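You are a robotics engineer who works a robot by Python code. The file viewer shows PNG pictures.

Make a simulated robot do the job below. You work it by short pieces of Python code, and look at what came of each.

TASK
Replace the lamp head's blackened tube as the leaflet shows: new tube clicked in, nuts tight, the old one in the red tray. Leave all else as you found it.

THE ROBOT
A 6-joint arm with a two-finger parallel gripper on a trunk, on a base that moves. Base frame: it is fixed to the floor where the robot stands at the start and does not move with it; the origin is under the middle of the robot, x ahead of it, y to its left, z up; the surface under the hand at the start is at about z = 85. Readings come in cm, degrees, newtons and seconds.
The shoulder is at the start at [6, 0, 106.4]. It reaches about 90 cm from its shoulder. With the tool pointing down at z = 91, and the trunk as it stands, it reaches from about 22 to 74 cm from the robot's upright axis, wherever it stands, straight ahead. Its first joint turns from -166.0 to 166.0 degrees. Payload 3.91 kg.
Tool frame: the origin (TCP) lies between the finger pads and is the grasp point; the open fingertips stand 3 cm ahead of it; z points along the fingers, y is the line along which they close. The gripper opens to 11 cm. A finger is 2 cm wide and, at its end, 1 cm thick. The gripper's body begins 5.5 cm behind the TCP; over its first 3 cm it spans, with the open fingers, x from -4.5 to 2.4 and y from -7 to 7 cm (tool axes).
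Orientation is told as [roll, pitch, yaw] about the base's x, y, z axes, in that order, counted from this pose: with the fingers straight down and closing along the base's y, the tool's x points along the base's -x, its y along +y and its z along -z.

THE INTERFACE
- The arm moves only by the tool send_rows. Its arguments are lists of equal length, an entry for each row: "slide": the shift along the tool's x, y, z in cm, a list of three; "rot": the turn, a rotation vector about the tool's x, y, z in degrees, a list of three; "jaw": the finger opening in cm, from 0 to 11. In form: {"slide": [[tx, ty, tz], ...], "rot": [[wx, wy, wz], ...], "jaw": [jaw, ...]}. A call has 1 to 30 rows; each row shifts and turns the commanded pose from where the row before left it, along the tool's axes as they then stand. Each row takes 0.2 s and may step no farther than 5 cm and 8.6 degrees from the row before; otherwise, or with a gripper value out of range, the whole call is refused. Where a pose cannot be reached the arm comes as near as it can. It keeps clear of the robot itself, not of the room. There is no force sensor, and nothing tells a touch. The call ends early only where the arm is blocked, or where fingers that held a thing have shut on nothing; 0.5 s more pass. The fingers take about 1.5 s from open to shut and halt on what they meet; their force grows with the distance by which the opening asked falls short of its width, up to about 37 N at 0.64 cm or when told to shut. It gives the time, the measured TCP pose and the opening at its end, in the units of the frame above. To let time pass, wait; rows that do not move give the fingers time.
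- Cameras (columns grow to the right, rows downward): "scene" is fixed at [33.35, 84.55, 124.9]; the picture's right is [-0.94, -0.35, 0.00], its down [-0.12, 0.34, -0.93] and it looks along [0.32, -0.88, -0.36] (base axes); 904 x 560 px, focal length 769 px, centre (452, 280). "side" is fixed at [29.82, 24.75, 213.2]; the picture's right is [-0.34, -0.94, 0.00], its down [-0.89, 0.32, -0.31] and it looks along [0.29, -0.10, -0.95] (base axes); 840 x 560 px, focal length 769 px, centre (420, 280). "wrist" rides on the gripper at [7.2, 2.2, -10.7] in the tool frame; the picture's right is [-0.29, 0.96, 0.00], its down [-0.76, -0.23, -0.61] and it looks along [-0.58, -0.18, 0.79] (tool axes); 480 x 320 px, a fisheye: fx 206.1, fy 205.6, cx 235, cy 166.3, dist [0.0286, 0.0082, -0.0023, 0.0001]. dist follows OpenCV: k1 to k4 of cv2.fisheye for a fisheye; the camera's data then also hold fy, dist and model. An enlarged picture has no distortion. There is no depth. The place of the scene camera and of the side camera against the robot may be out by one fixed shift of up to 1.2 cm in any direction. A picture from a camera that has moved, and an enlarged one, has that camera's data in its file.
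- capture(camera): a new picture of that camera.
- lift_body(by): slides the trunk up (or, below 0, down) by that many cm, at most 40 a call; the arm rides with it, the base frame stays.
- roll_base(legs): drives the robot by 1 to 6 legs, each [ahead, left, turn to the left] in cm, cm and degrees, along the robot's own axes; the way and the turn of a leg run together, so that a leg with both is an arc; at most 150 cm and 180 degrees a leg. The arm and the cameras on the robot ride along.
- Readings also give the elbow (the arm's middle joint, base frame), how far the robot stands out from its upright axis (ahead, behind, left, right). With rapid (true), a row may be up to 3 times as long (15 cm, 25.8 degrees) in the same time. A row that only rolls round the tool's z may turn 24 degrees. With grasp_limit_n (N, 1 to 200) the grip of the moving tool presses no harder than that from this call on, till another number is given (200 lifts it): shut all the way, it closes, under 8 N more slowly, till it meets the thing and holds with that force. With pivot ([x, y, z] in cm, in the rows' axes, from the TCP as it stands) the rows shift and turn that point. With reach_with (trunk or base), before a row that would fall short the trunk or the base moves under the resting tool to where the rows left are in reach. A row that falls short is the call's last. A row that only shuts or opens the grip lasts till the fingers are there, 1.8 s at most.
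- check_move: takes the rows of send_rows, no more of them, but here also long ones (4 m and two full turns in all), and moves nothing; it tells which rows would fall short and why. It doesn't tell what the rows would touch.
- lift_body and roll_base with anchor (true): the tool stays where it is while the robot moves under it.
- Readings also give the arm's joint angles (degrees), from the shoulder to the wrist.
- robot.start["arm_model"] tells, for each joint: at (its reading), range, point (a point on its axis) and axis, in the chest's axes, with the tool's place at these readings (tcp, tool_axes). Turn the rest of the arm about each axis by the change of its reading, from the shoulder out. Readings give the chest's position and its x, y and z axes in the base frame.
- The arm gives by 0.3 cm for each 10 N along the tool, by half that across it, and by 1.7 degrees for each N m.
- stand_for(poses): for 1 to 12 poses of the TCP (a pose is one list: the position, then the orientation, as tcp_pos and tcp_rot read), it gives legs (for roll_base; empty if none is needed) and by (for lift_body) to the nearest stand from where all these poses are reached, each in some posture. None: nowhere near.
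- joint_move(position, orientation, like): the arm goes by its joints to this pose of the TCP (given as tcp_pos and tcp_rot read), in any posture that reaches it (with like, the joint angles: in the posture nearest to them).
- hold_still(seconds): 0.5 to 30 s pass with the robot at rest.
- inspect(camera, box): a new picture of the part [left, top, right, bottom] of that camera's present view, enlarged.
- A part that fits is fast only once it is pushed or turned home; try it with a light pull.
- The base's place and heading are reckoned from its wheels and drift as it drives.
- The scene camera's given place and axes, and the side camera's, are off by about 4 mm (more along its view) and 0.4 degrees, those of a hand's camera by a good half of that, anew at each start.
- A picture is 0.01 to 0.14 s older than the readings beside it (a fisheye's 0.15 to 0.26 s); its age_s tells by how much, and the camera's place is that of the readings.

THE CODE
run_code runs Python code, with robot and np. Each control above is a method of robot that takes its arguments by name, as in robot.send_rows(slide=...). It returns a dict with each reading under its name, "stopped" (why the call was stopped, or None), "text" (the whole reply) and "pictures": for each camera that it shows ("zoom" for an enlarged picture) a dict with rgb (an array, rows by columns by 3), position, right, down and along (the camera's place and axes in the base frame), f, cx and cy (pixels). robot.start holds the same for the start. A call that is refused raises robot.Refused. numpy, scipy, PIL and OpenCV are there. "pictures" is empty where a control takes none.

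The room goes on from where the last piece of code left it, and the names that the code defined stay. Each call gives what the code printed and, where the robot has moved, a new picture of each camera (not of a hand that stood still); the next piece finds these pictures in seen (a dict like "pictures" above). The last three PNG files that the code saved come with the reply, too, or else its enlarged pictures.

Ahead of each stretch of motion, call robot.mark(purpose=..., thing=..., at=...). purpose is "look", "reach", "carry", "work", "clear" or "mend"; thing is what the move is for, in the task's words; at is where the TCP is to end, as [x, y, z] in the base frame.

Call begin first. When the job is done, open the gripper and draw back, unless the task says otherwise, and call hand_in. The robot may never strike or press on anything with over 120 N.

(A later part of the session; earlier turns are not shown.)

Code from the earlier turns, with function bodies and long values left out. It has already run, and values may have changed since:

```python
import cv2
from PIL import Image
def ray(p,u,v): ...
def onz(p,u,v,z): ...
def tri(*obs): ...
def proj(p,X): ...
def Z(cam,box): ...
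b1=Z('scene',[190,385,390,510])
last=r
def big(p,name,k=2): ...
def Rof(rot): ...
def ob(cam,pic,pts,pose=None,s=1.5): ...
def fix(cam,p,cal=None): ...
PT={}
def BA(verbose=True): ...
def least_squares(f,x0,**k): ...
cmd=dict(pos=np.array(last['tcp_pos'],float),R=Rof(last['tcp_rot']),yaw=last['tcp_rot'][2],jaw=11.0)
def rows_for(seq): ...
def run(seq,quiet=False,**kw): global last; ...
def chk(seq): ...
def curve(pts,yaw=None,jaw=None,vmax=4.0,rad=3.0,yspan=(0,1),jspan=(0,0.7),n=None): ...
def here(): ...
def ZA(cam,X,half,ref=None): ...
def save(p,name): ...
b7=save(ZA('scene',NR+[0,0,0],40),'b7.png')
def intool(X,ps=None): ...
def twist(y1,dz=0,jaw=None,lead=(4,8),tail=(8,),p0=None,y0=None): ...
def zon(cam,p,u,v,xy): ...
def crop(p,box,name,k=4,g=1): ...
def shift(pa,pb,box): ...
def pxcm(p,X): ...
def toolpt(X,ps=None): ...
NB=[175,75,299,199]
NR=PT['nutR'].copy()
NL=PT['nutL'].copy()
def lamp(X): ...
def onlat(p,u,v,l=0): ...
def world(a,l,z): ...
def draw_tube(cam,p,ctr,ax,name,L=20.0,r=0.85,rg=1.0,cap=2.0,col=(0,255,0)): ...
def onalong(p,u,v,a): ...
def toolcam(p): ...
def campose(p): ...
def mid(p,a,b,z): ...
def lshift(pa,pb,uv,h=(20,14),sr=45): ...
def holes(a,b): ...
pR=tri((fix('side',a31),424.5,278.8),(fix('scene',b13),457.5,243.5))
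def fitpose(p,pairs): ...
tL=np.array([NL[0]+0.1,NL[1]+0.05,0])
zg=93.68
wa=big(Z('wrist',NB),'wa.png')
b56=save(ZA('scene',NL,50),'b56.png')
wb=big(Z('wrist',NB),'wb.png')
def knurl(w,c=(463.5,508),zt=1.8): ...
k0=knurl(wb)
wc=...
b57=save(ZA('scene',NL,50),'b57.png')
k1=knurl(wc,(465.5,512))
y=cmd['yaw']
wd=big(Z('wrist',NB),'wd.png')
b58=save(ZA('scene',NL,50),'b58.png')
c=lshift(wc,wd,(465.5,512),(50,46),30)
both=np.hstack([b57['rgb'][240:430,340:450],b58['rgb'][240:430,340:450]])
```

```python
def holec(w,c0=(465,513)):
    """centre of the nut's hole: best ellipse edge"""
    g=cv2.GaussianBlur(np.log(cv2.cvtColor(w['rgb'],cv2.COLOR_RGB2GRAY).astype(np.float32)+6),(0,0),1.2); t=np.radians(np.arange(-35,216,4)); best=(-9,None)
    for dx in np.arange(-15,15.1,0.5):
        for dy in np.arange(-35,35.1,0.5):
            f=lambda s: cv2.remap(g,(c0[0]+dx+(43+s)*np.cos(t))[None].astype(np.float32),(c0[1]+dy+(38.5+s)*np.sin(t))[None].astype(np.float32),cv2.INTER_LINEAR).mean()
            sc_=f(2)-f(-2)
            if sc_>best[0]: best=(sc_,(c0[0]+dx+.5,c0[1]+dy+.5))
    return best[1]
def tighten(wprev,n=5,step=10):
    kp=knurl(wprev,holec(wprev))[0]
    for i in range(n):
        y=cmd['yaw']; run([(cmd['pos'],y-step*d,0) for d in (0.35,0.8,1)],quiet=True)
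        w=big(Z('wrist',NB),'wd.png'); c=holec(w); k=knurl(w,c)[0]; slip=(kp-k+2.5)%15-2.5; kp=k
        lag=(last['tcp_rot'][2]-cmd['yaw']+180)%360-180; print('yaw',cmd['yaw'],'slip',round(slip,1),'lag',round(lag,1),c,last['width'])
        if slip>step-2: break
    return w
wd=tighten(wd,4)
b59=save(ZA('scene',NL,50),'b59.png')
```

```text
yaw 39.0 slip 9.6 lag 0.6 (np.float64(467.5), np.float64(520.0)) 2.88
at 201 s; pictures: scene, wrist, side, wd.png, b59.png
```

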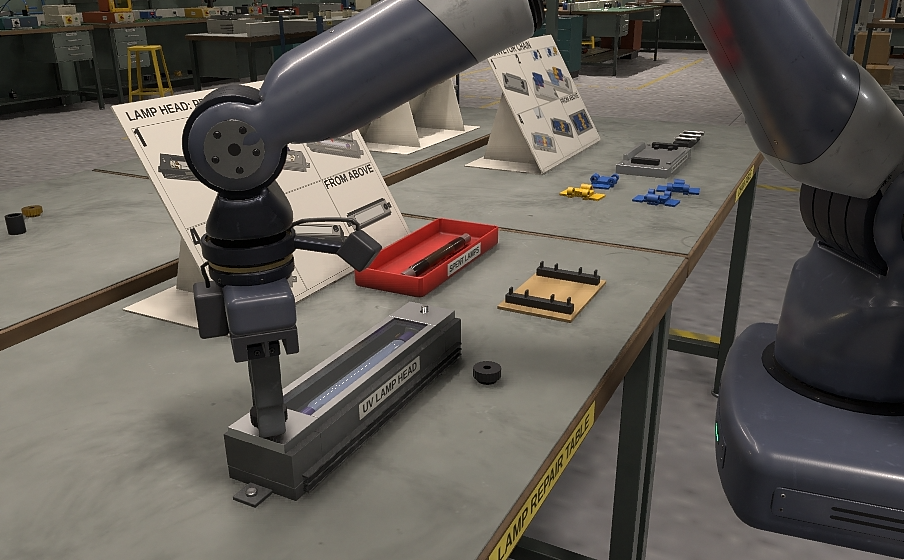

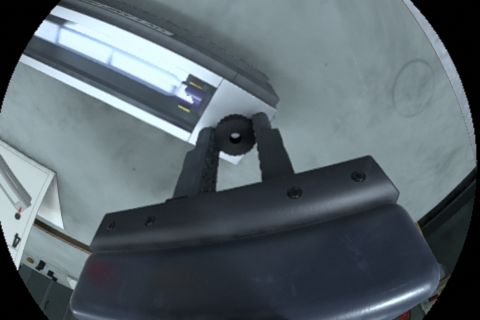

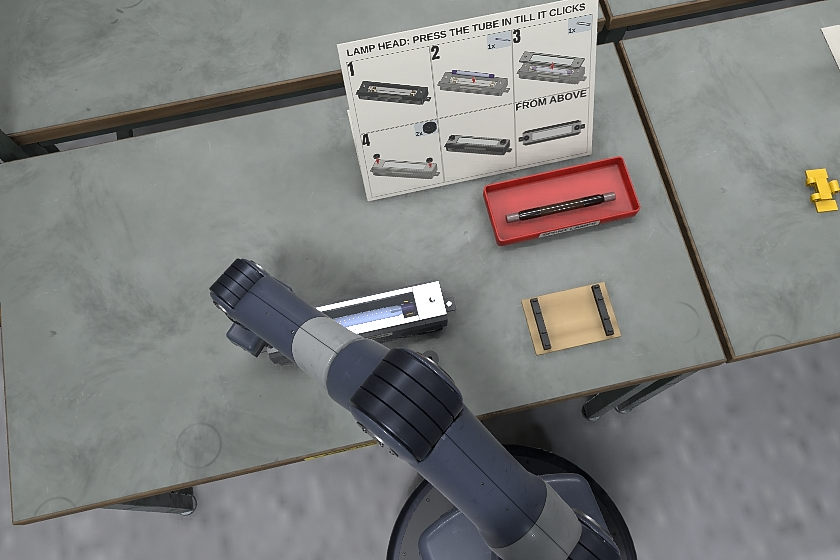

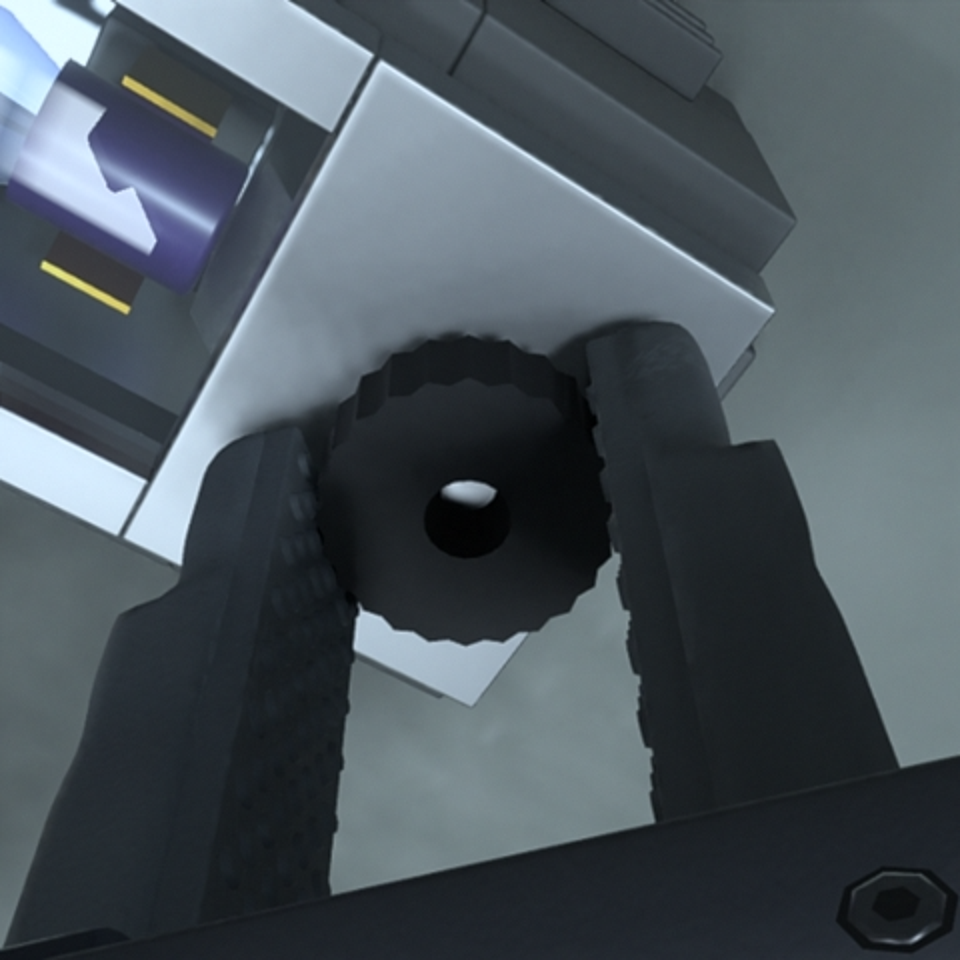

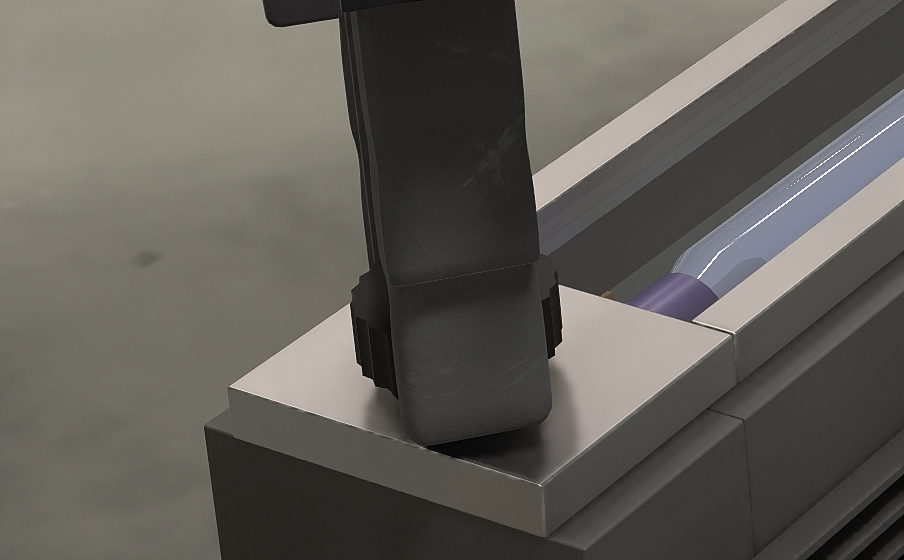

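```python
p=cmd['pos']
robot.mark(purpose='clear',thing='left nut',at=[p[0],p[1],98])
run([(p,cmd['yaw'],4.6)])
kR=np.array([pR[0][0]+0.06,pR[0][1]+0.08,88.32])
robot.mark(purpose='reach',thing='right nut',at=list(kR))
run(curve([[p[0],p[1],98.5],[kR[0],kR[1],98.5],kR+[0,0,2.2]],yaw=135,rad=3,yspan=(0.12,0.97),vmax=3.6))
w60=big(Z('wrist',NB),'w60.png'); b60=save(Z('scene',[190,385,390,510]),'b60.png')
print('left nut now vs start',np.array(lshift(b1,b60,(355,107),(34,20),20))-(355,107),pxcm(b1,NL))
```

```text
t 201.7 pos [66.01, 36.59, 93.6] err [-0.11  0.09 -0.04] rot [-0.1, -0.2, 39.1] cmd yaw 39.0 w 4.57 j [-31.2, 50.2, 0.0, 66.5, -0.2, 63.0, -7.7]
t 205.2 pos [54.3, 13.89, 90.63] err [-0.08 -0.08  0.11] rot [-0.1, 0.1, 134.9] cmd yaw 135.0 w 4.57 j [-9.2, 31.6, 0.0, 109.1, 0.0, 39.1, -125.7]
left nut now vs start [0.01 0.08] 47.710745186665804
at 205 s; pictures: scene, wrist, side, w60.png, b60.png
```

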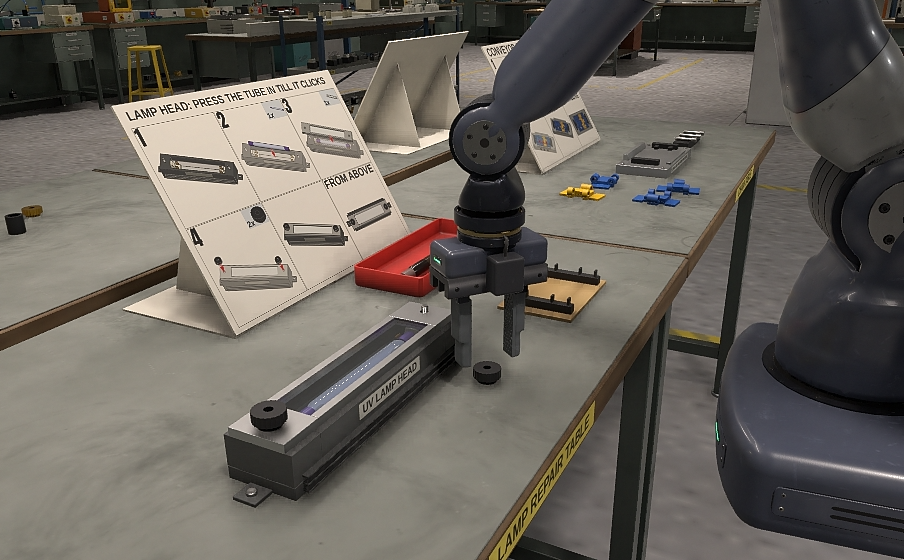

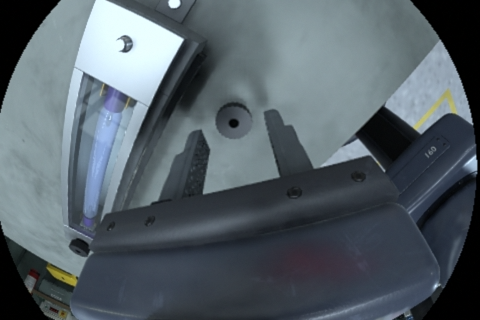

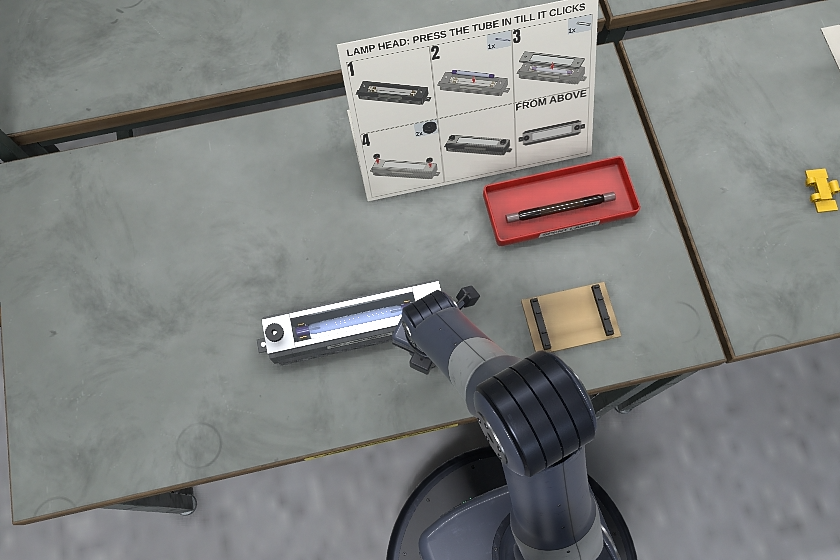

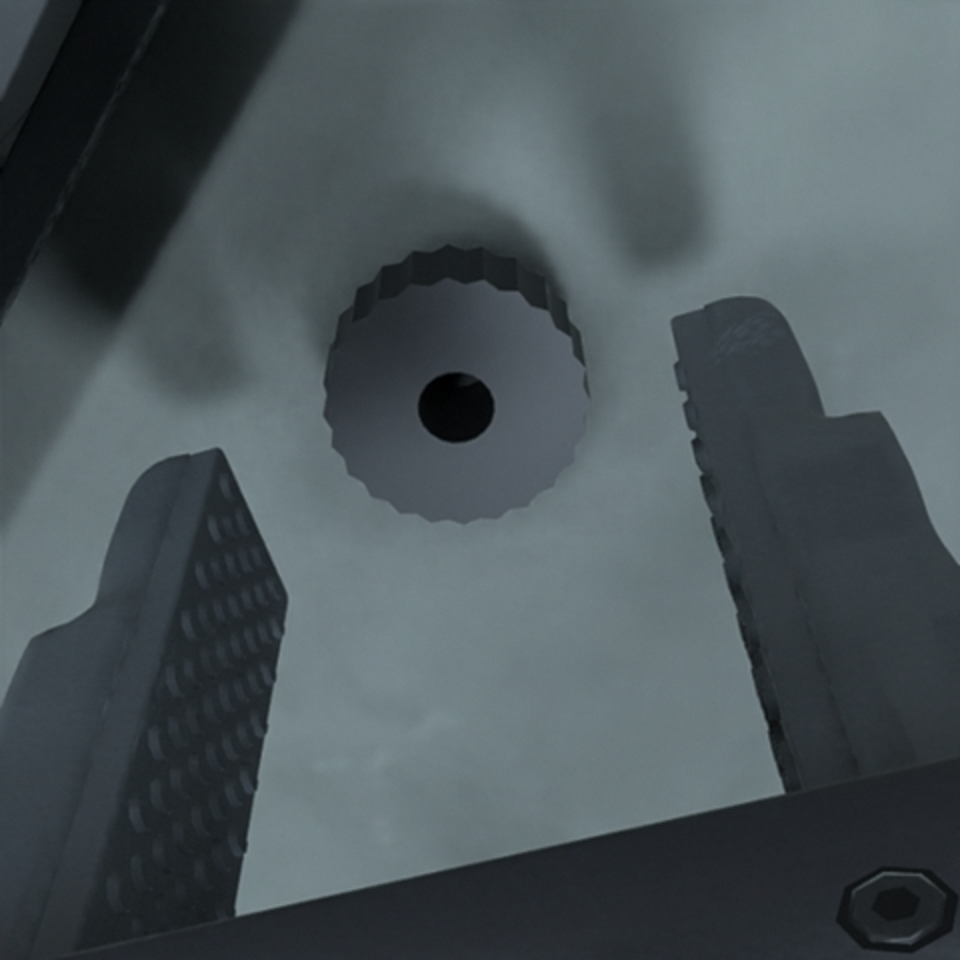

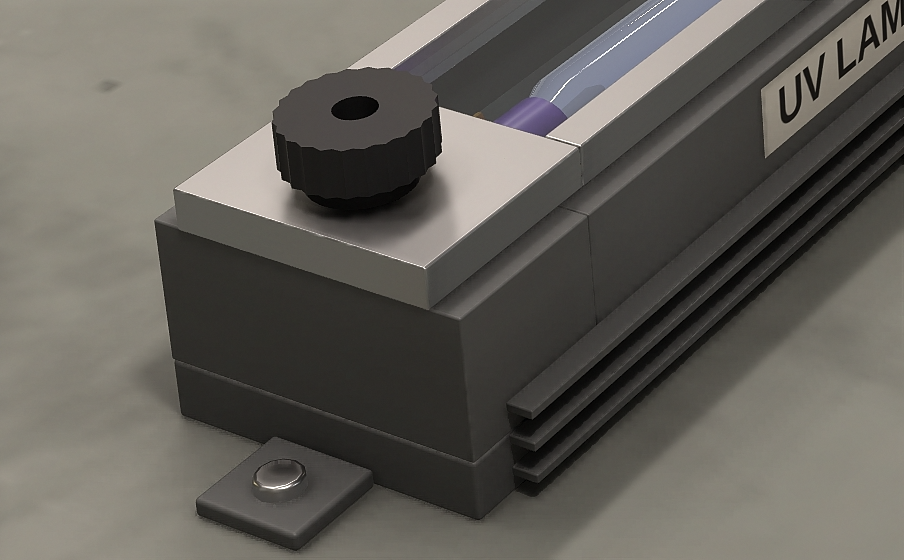

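```python
q=onz(toolcam(w60),456.5,407.5,4.08); print('now',q)
d=cmd['R']@np.array([q[0]-0.03,q[1],0]); d=np.clip(d,-0.2,0.2); kR=kR+d+[0,0,-0.05]; print(d)
run(curve([kR+[0,0,1.5],kR],vmax=1.0,rad=0.3)+[(kR,135,0)])
hR=np.array([NR[0]+0.06,NR[1]+0.08,94.7])
robot.mark(purpose='carry',thing='right nut',at=[hR[0],hR[1],94.1])
run(curve([[kR[0],kR[1],97.6],[hR[0],hR[1],97.6],hR],yaw=164,rad=2.5,vmax=2.8,yspan=(0.2,0.9)))
w62=big(Z('wrist',NB),'w62.png'); b62=save(ZA('scene',NR,40),'b62.png')
```

```text
now [ 0.18 -0.08  4.08]
[ 0.16 -0.05  0.  ]
t 207.0 pos [54.5, 13.9, 88.36] err [-0.04 -0.02  0.09] rot [0.0, 0.1, 135.0] cmd yaw 135 w 2.86 j [-9.2, 35.1, 0.0, 109.1, -0.1, 35.7, -125.6]
t 209.5 pos [62.64, 10.39, 94.77] err [-0.16 -0.04  0.07] rot [0.0, -0.2, 163.9] cmd yaw 164.0 w 2.86 j [-2.7, 35.3, 0.0, 91.6, 0.1, 53.4, -161.2]
at 210 s; pictures: scene, wrist, side, w62.png, b62.png
```

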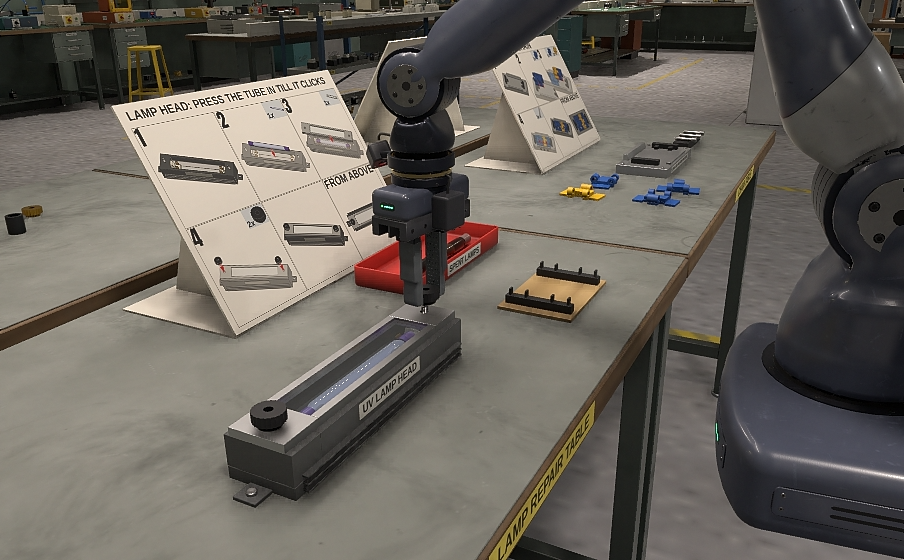

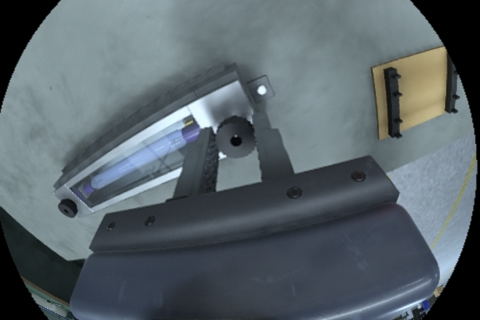

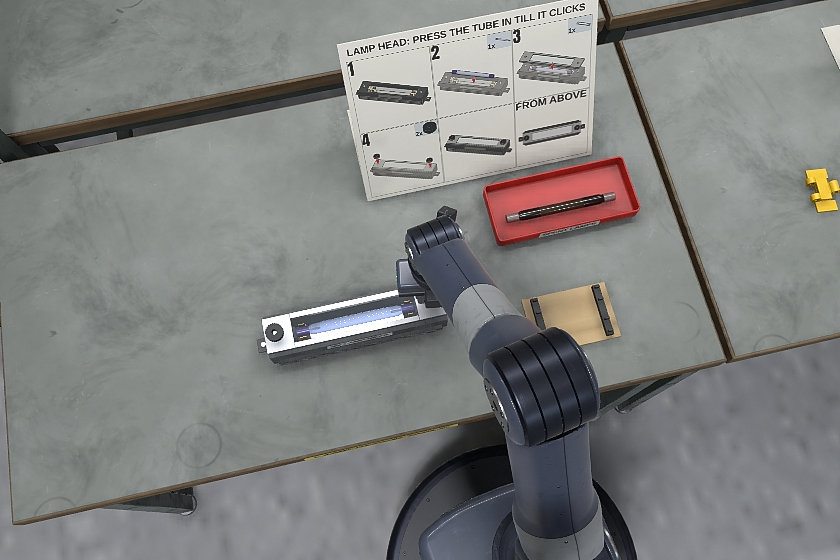

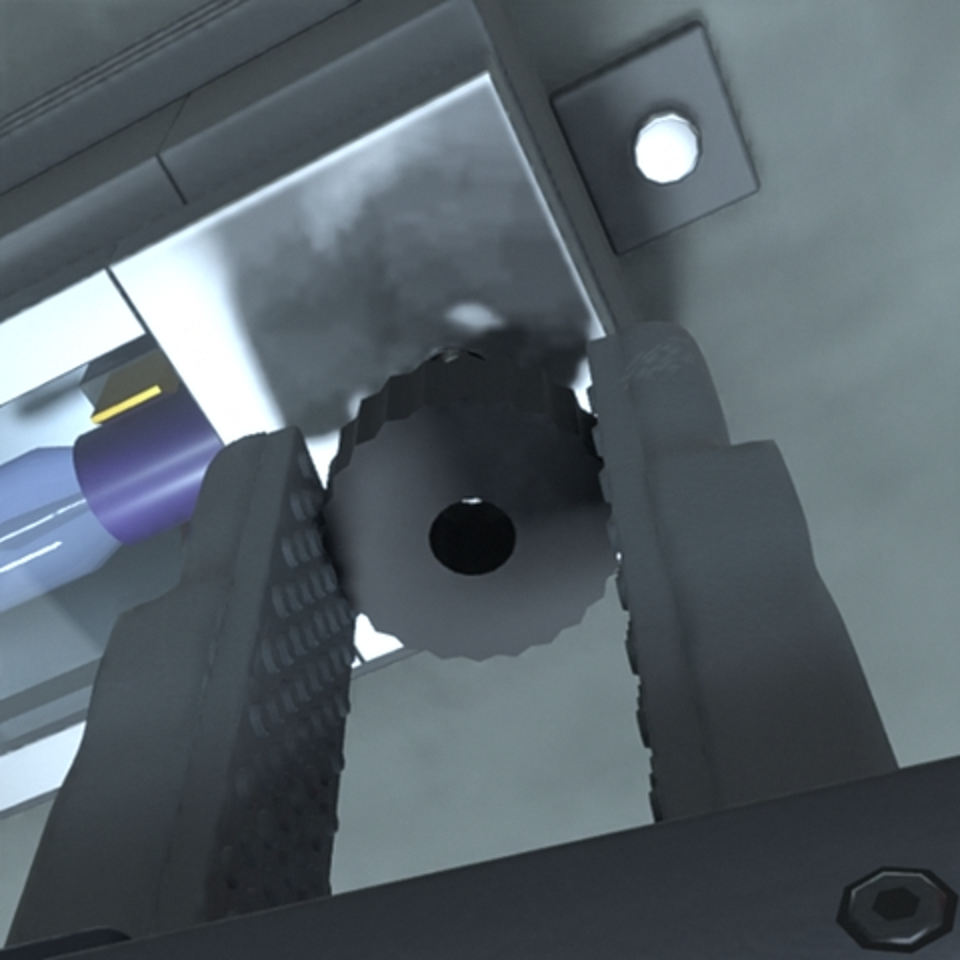

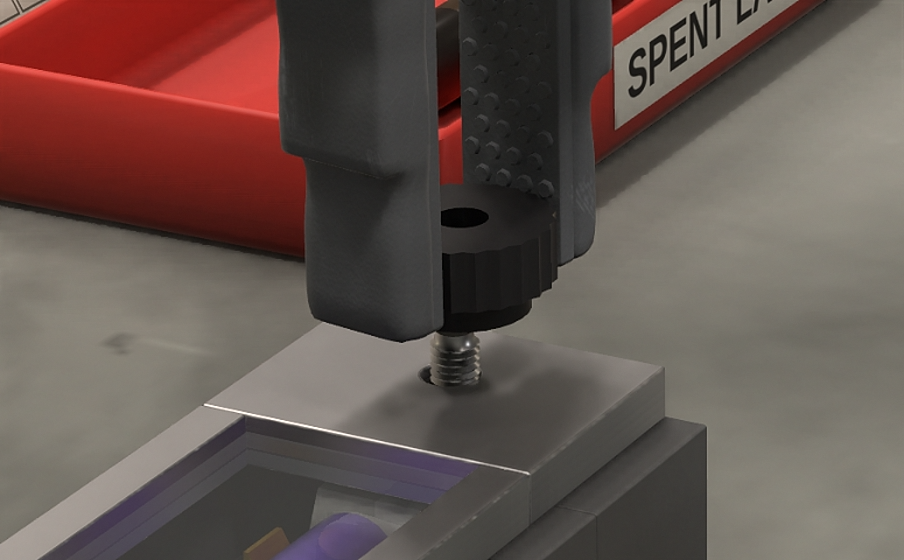

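```python
ps=fitpose(w62,[(PT['tabRF'],(701,23)),(PT['tabRN'],(759,187)),(PT['boltR'],(667,149)),(world(-8.46,1.1,88.99),(94,418)),(world(-9.47,1.11,88.98),(159,389)),(world(-11.2,3.55,89.44),(157,154))])
nt=onz(toolcam(w62),472.5,536,1.76); print('nut in tool',nt); Xn=toolpt(nt,ps); print('nut world',Xn,Xn-NR)
print('scene',zon('scene',b62,461,217,Xn)-NR)
```

```text
fit [ 62.68  10.37  95.01  -0.02  -0.17 163.87] res [ 0.17 -1.39  0.96  0.76  0.05 -0.31 -2.28  1.93 -0.9  -0.46  1.83  0.04]
nut in tool [-0.12 -0.    1.76]
nut world [62.57 10.41 93.25] [-0.18  0.06  1.39]
scene [-0.18  0.06  1.22]
at 210 s; pictures: none, as the robot has not moved
```

```python
tR=hR+[0.17,-0.05,0]
robot.mark(purpose='carry',thing='right nut',at=[tR[0],tR[1],93.95])
run([(np.array([tR[0],tR[1],z]),164,0) for z in (94.62,94.48,94.32,94.16,94.02,93.9)])
b63=save(ZA('scene',NR,40),'b63.png')
uv=lshift(b62,b63,(468,217),(24,14),60); X=zon('scene',b63,uv[0]-7,uv[1],NR); print('rise',X-NR)
if X[2]-NR[2]<0.62:
    robot.mark(purpose='work',thing='right nut (screw on)',at=[tR[0],tR[1],93.8])
    piv=np.array([-0.11,0,0]); keep=cmd['pos'].copy()
    cmd['pos']=cmd['pos']+cmd['R']@piv
    try:
        run(twist(-166,dz=-0.15),pivot=list(piv)); cmd['pos']=cmd['pos']-cmd['R']@piv
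        b64=save(ZA('scene',NR,40),'b64.png'); w64=big(Z('wrist',NB),'w64.png')
    except robot.Refused as e:
        print('refused',e); cmd['pos']=keep
```

```text
t 210.8 pos [62.79, 10.15, 94.12] err [-0.18 -0.23  0.22] rot [-0.2, -0.3, 163.8] cmd yaw 164 w 2.86 j [-2.6, 36.2, 0.0, 91.6, 0.3, 52.3, -161.3]
rise [0.01 0.   0.51]
t 214.6 pos [62.9, 10.36, 94.07] err [ 0.03 -0.05  0.32] rot [-0.1, 0.0, -165.7] cmd yaw -166.0 w 2.86 j [-2.8, 36.3, 0.0, 91.6, 0.2, 52.1, 168.4]
at 215 s; pictures: scene, wrist, side, b63.png, b64.png, w64.png
```

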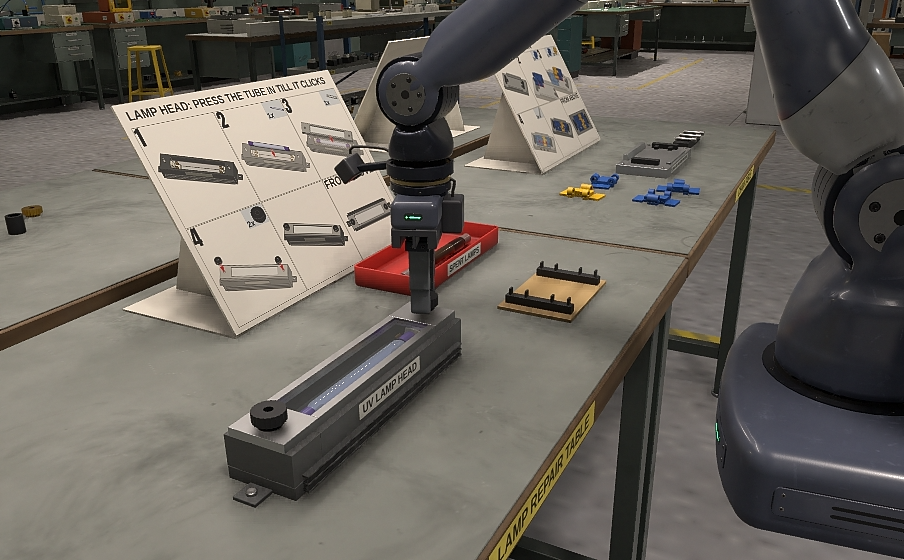

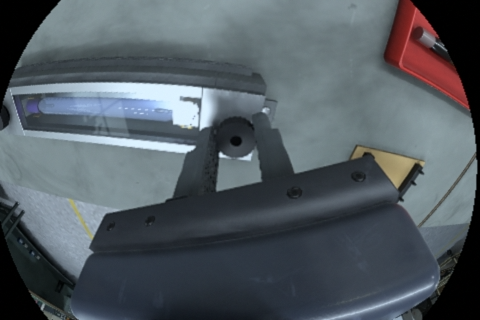

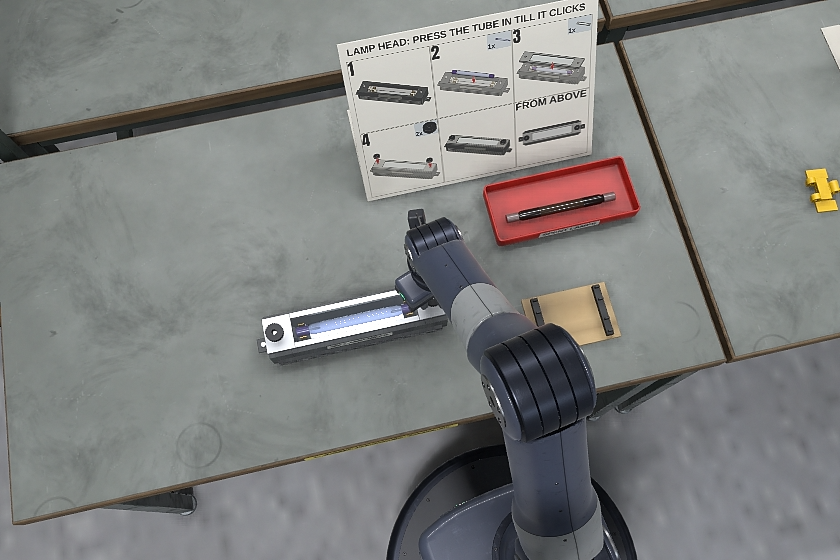

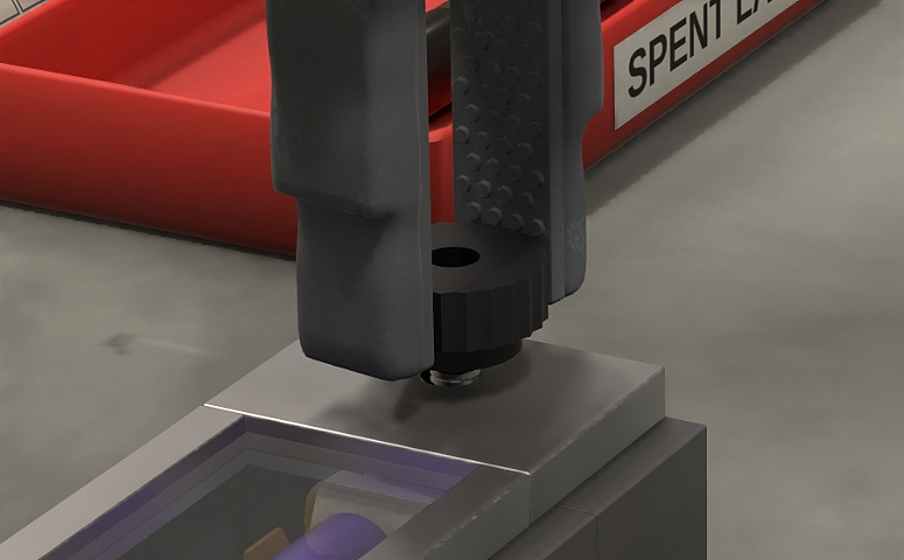

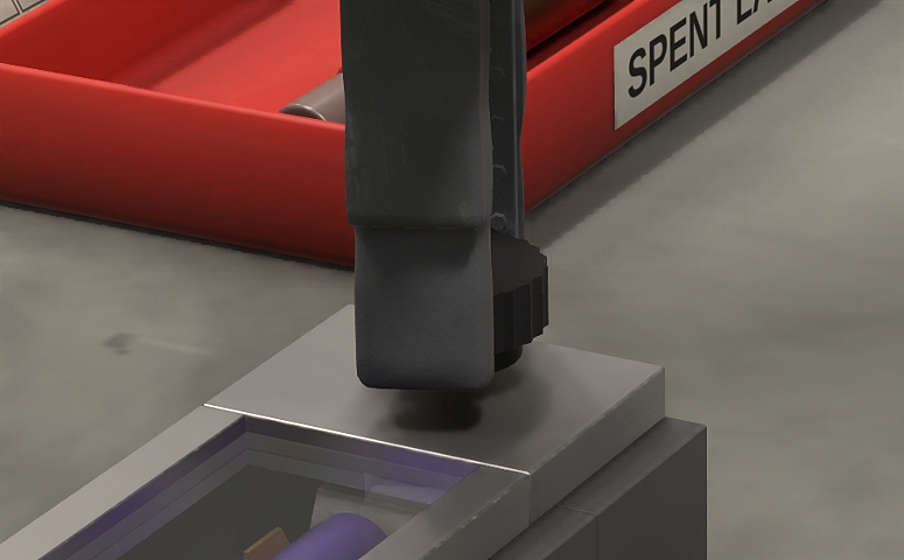

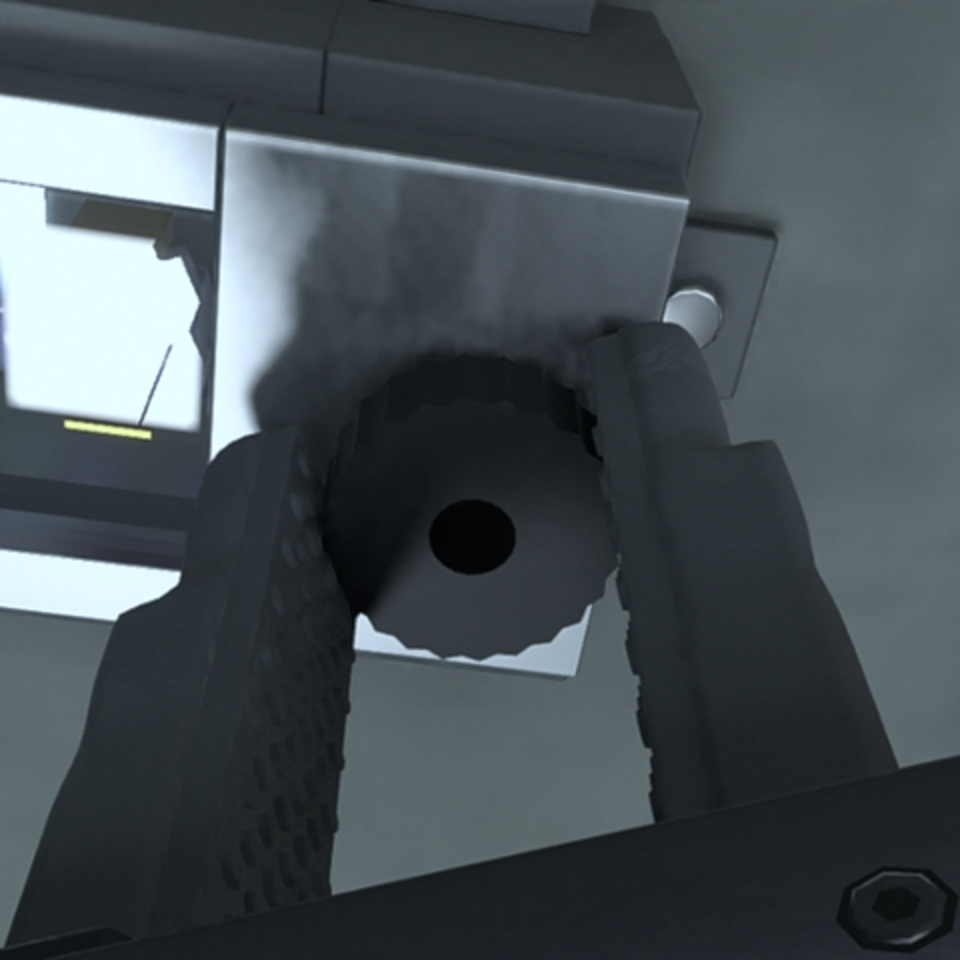

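```python
def riseRof(b):
    uv=lshift(b7,b,(528,325),(20,48),40); return -(uv[1]-325)/pxcm(b7,NR)
riseR=riseRof(b64); print('rise',riseR)
xyR=np.array([62.83,10.41])
def regrip(xy,zg,y1):
    p0=cmd['pos'].copy(); s=twist(y1,dz=zg-p0[2],jaw=4.0,p0=[xy[0],xy[1],p0[2]])
    run([(p0,cmd['yaw'],4.0)]+s+[(s[-1][0],y1,0)])
if riseR<0.45:
  for k in range(3):
    zg=93.62+riseR
    robot.mark(purpose='work',thing='right nut (screw on)',at=[xyR[0],xyR[1],zg-0.13])
    regrip(xyR,zg,172)
    wa=big(Z('wrist',NB),'wa.png')
    run(twist(-166,dz=-0.13))
    b65=ZA('scene',NR,40); new=riseRof(b65); print('rise',new)
    ok=0.07<riseR-new<0.17; riseR=new
    if not ok: break
  save(b65,'b65.png'); wb=big(Z('wrist',NB),'wb.png')
```

```text
rise 0.294853253008826
t 219.3 pos [62.63, 10.28, 93.9] err [-0.2  -0.13 -0.01] rot [0.0, 0.3, 172.2] cmd yaw 172 w 2.84 j [-2.8, 35.9, 0.0, 92.4, 0.0, 51.4, -169.3]
t 223.1 pos [62.64, 10.24, 93.82] err [-0.19 -0.17  0.04] rot [0.0, -0.1, -165.9] cmd yaw -166.0 w 2.85 j [-2.8, 36.2, 0.0, 92.2, 0.1, 51.6, 168.7]
rise 0.2684234103239495
at 223 s; pictures: scene, wrist, side, wa.png, b65.png, wb.png
```

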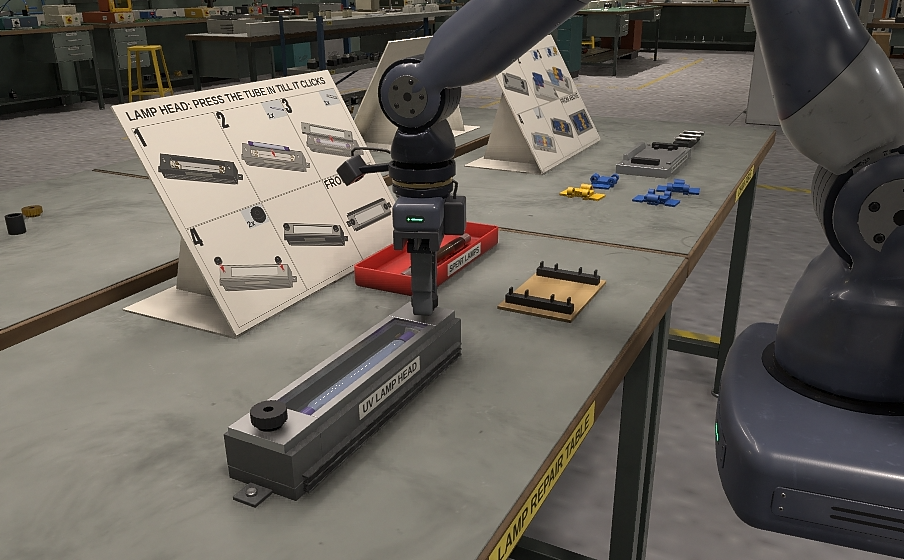

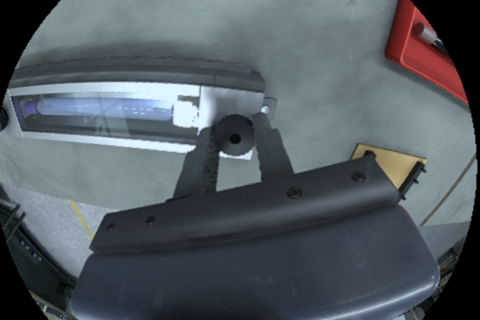

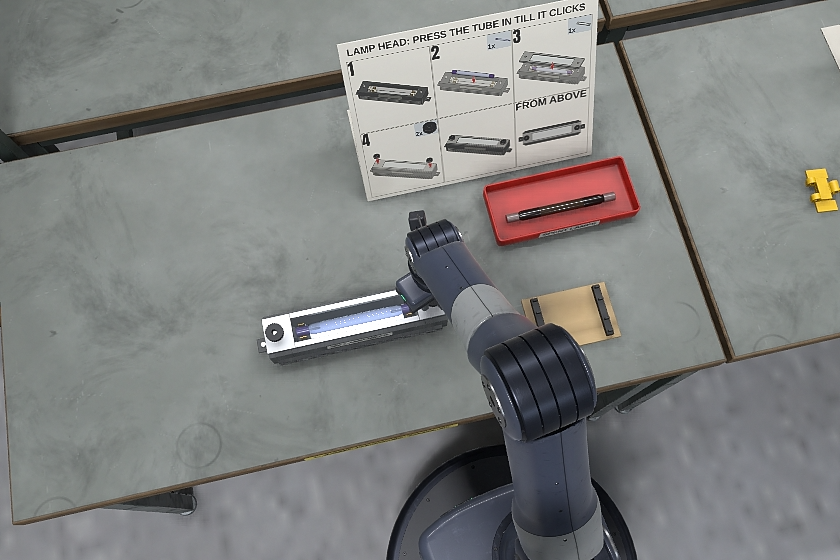

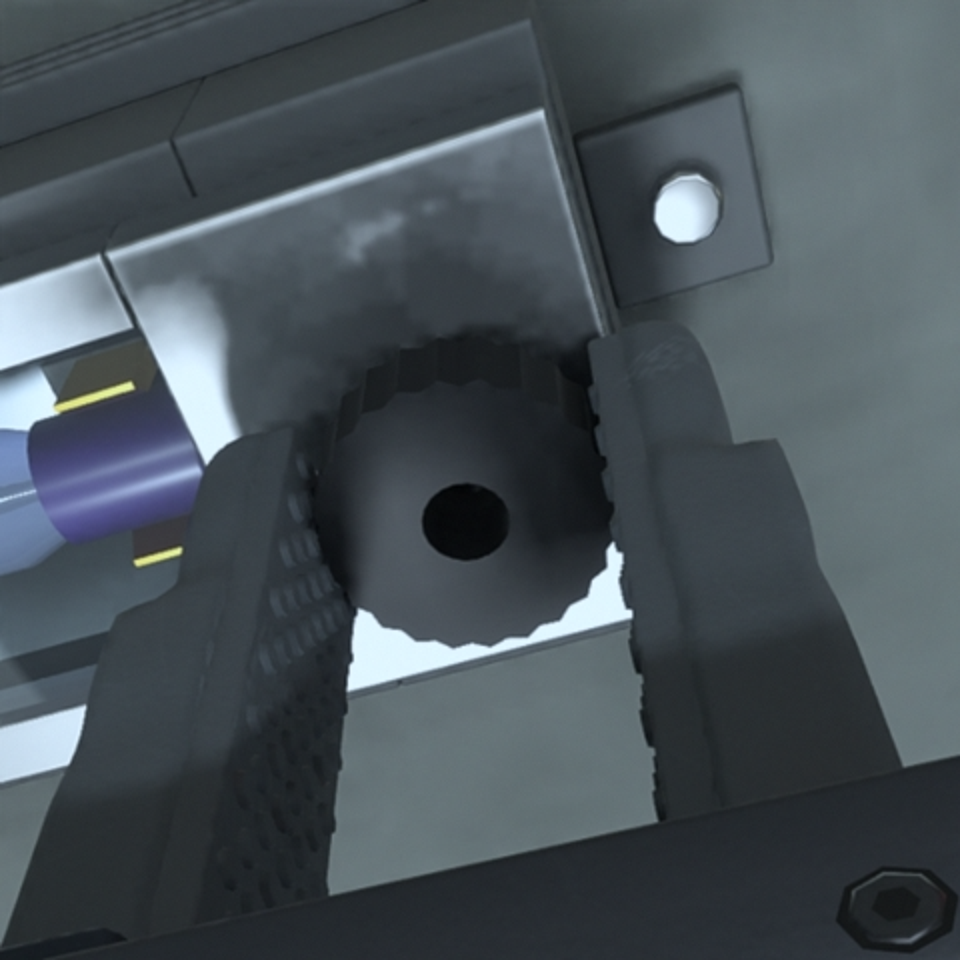

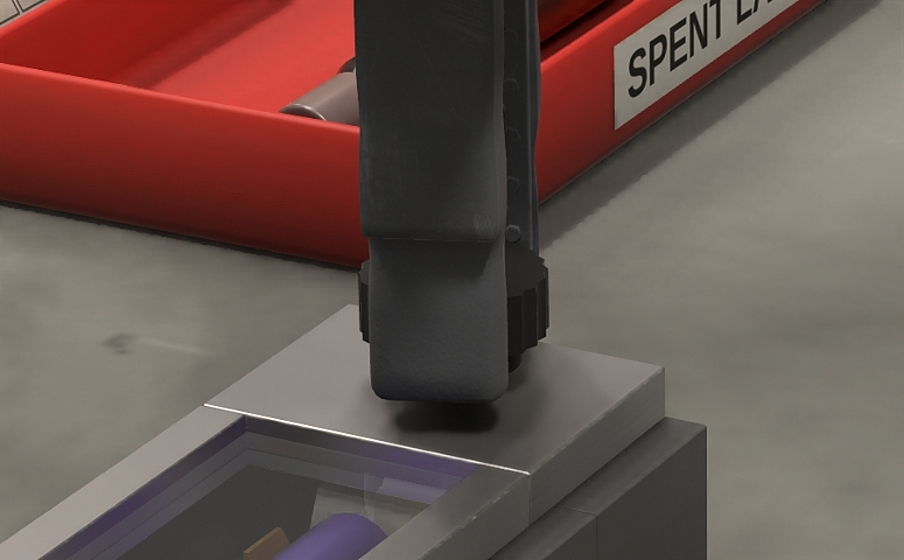

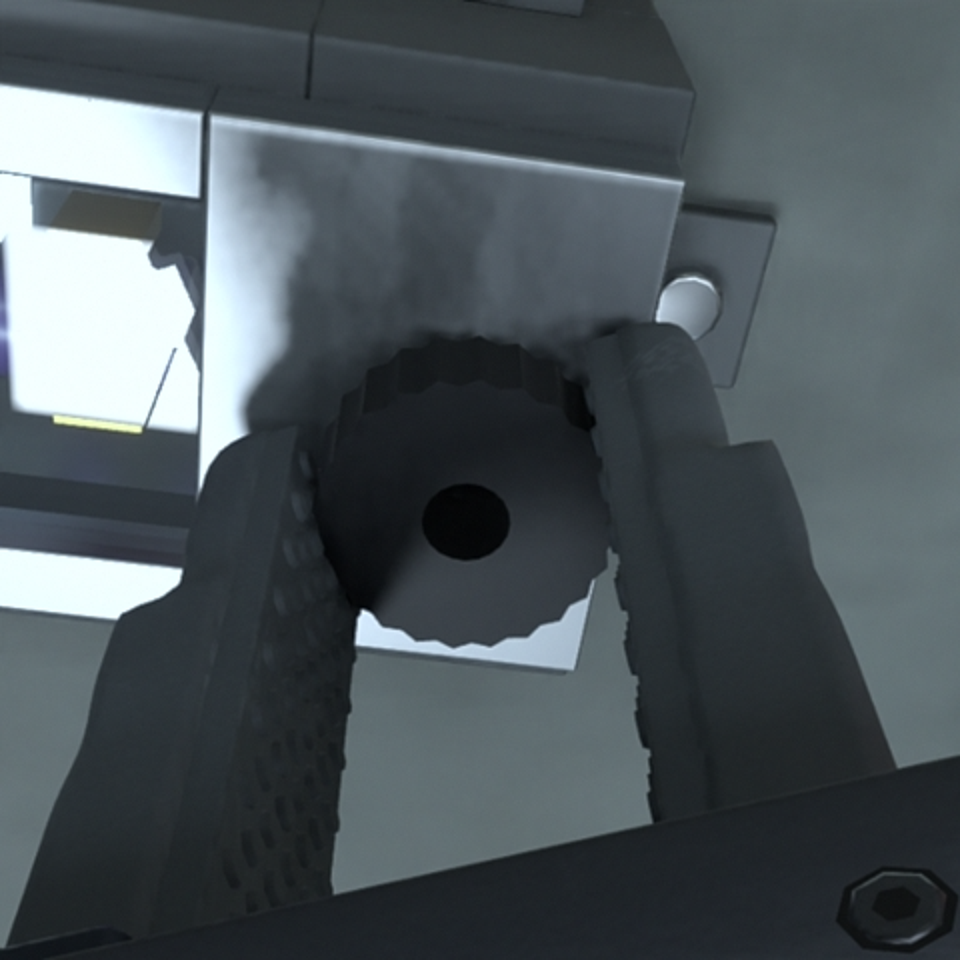

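```python
turnedR=668; pics=[b63,b64,b65]
for k in range(2):
    zg=93.64+0.5-turnedR/360*0.125
    robot.mark(purpose='work',thing='right nut (screw on)',at=[xyR[0],xyR[1],zg-0.13])
    regrip(xyR,zg,172)
    wa=big(Z('wrist',NB),'wa.png')
    run(twist(-166,dz=-0.13)); turnedR+=338
    b66=ZA('scene',NR,40); pics.append(b66); print('rise',riseRof(b66),'by thread',0.5-turnedR/360*0.125)
    wb=big(Z('wrist',NB),'wb.png'); ka,kb=knurl(wa,holec(wa)),knurl(wb,holec(wb)); print(ka,kb)
    if abs((ka[0]-kb[0]+7.5)%15-7.5)>2: break
both=np.hstack([p['rgb'][215:400,490:560] for p in pics+[b7]]); Image.fromarray(((both/255.)**0.5*255).astype(np.uint8)).resize((both.shape[1]*3,both.shape[0]*3),Image.BICUBIC).save('o1.png')
```

```text
t 227.8 pos [62.68, 10.29, 93.9] err [-0.15 -0.12 -0.01] rot [0.2, 0.0, 172.2] cmd yaw 172 w 2.81 j [-3.0, 36.1, 0.0, 92.1, -0.3, 51.7, -169.0]
t 231.6 pos [62.7, 10.34, 93.85] err [-0.13 -0.07  0.07] rot [0.1, 0.2, -166.2] cmd yaw -166.0 w 2.81 j [-2.9, 36.1, 0.0, 92.3, -0.1, 51.4, 169.2]
rise 0.1777593668592541 by thread 0.15069444444444446
(14.79, 0.0027) (14.85, 0.0138)
t 236.3 pos [62.66, 10.36, 93.84] err [-0.17 -0.05  0.05] rot [0.2, -0.2, 171.8] cmd yaw 172 w 2.84 j [-2.9, 36.3, 0.0, 92.1, -0.2, 51.8, -168.7]
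t 240.1 pos [62.61, 10.25, 93.66] err [-0.22 -0.16 -0.  ] rot [0.2, 0.0, -166.0] cmd yaw -166.0 w 2.84 j [-2.9, 36.2, 0.0, 92.4, -0.2, 51.2, 168.9]
rise 0.03318320414410041 by thread 0.033333333333333326
(7.97, 0.0134) (7.88, 0.0136)
at 240 s; pictures: scene, wrist, side, wa.png, wb.png, o1.png
```

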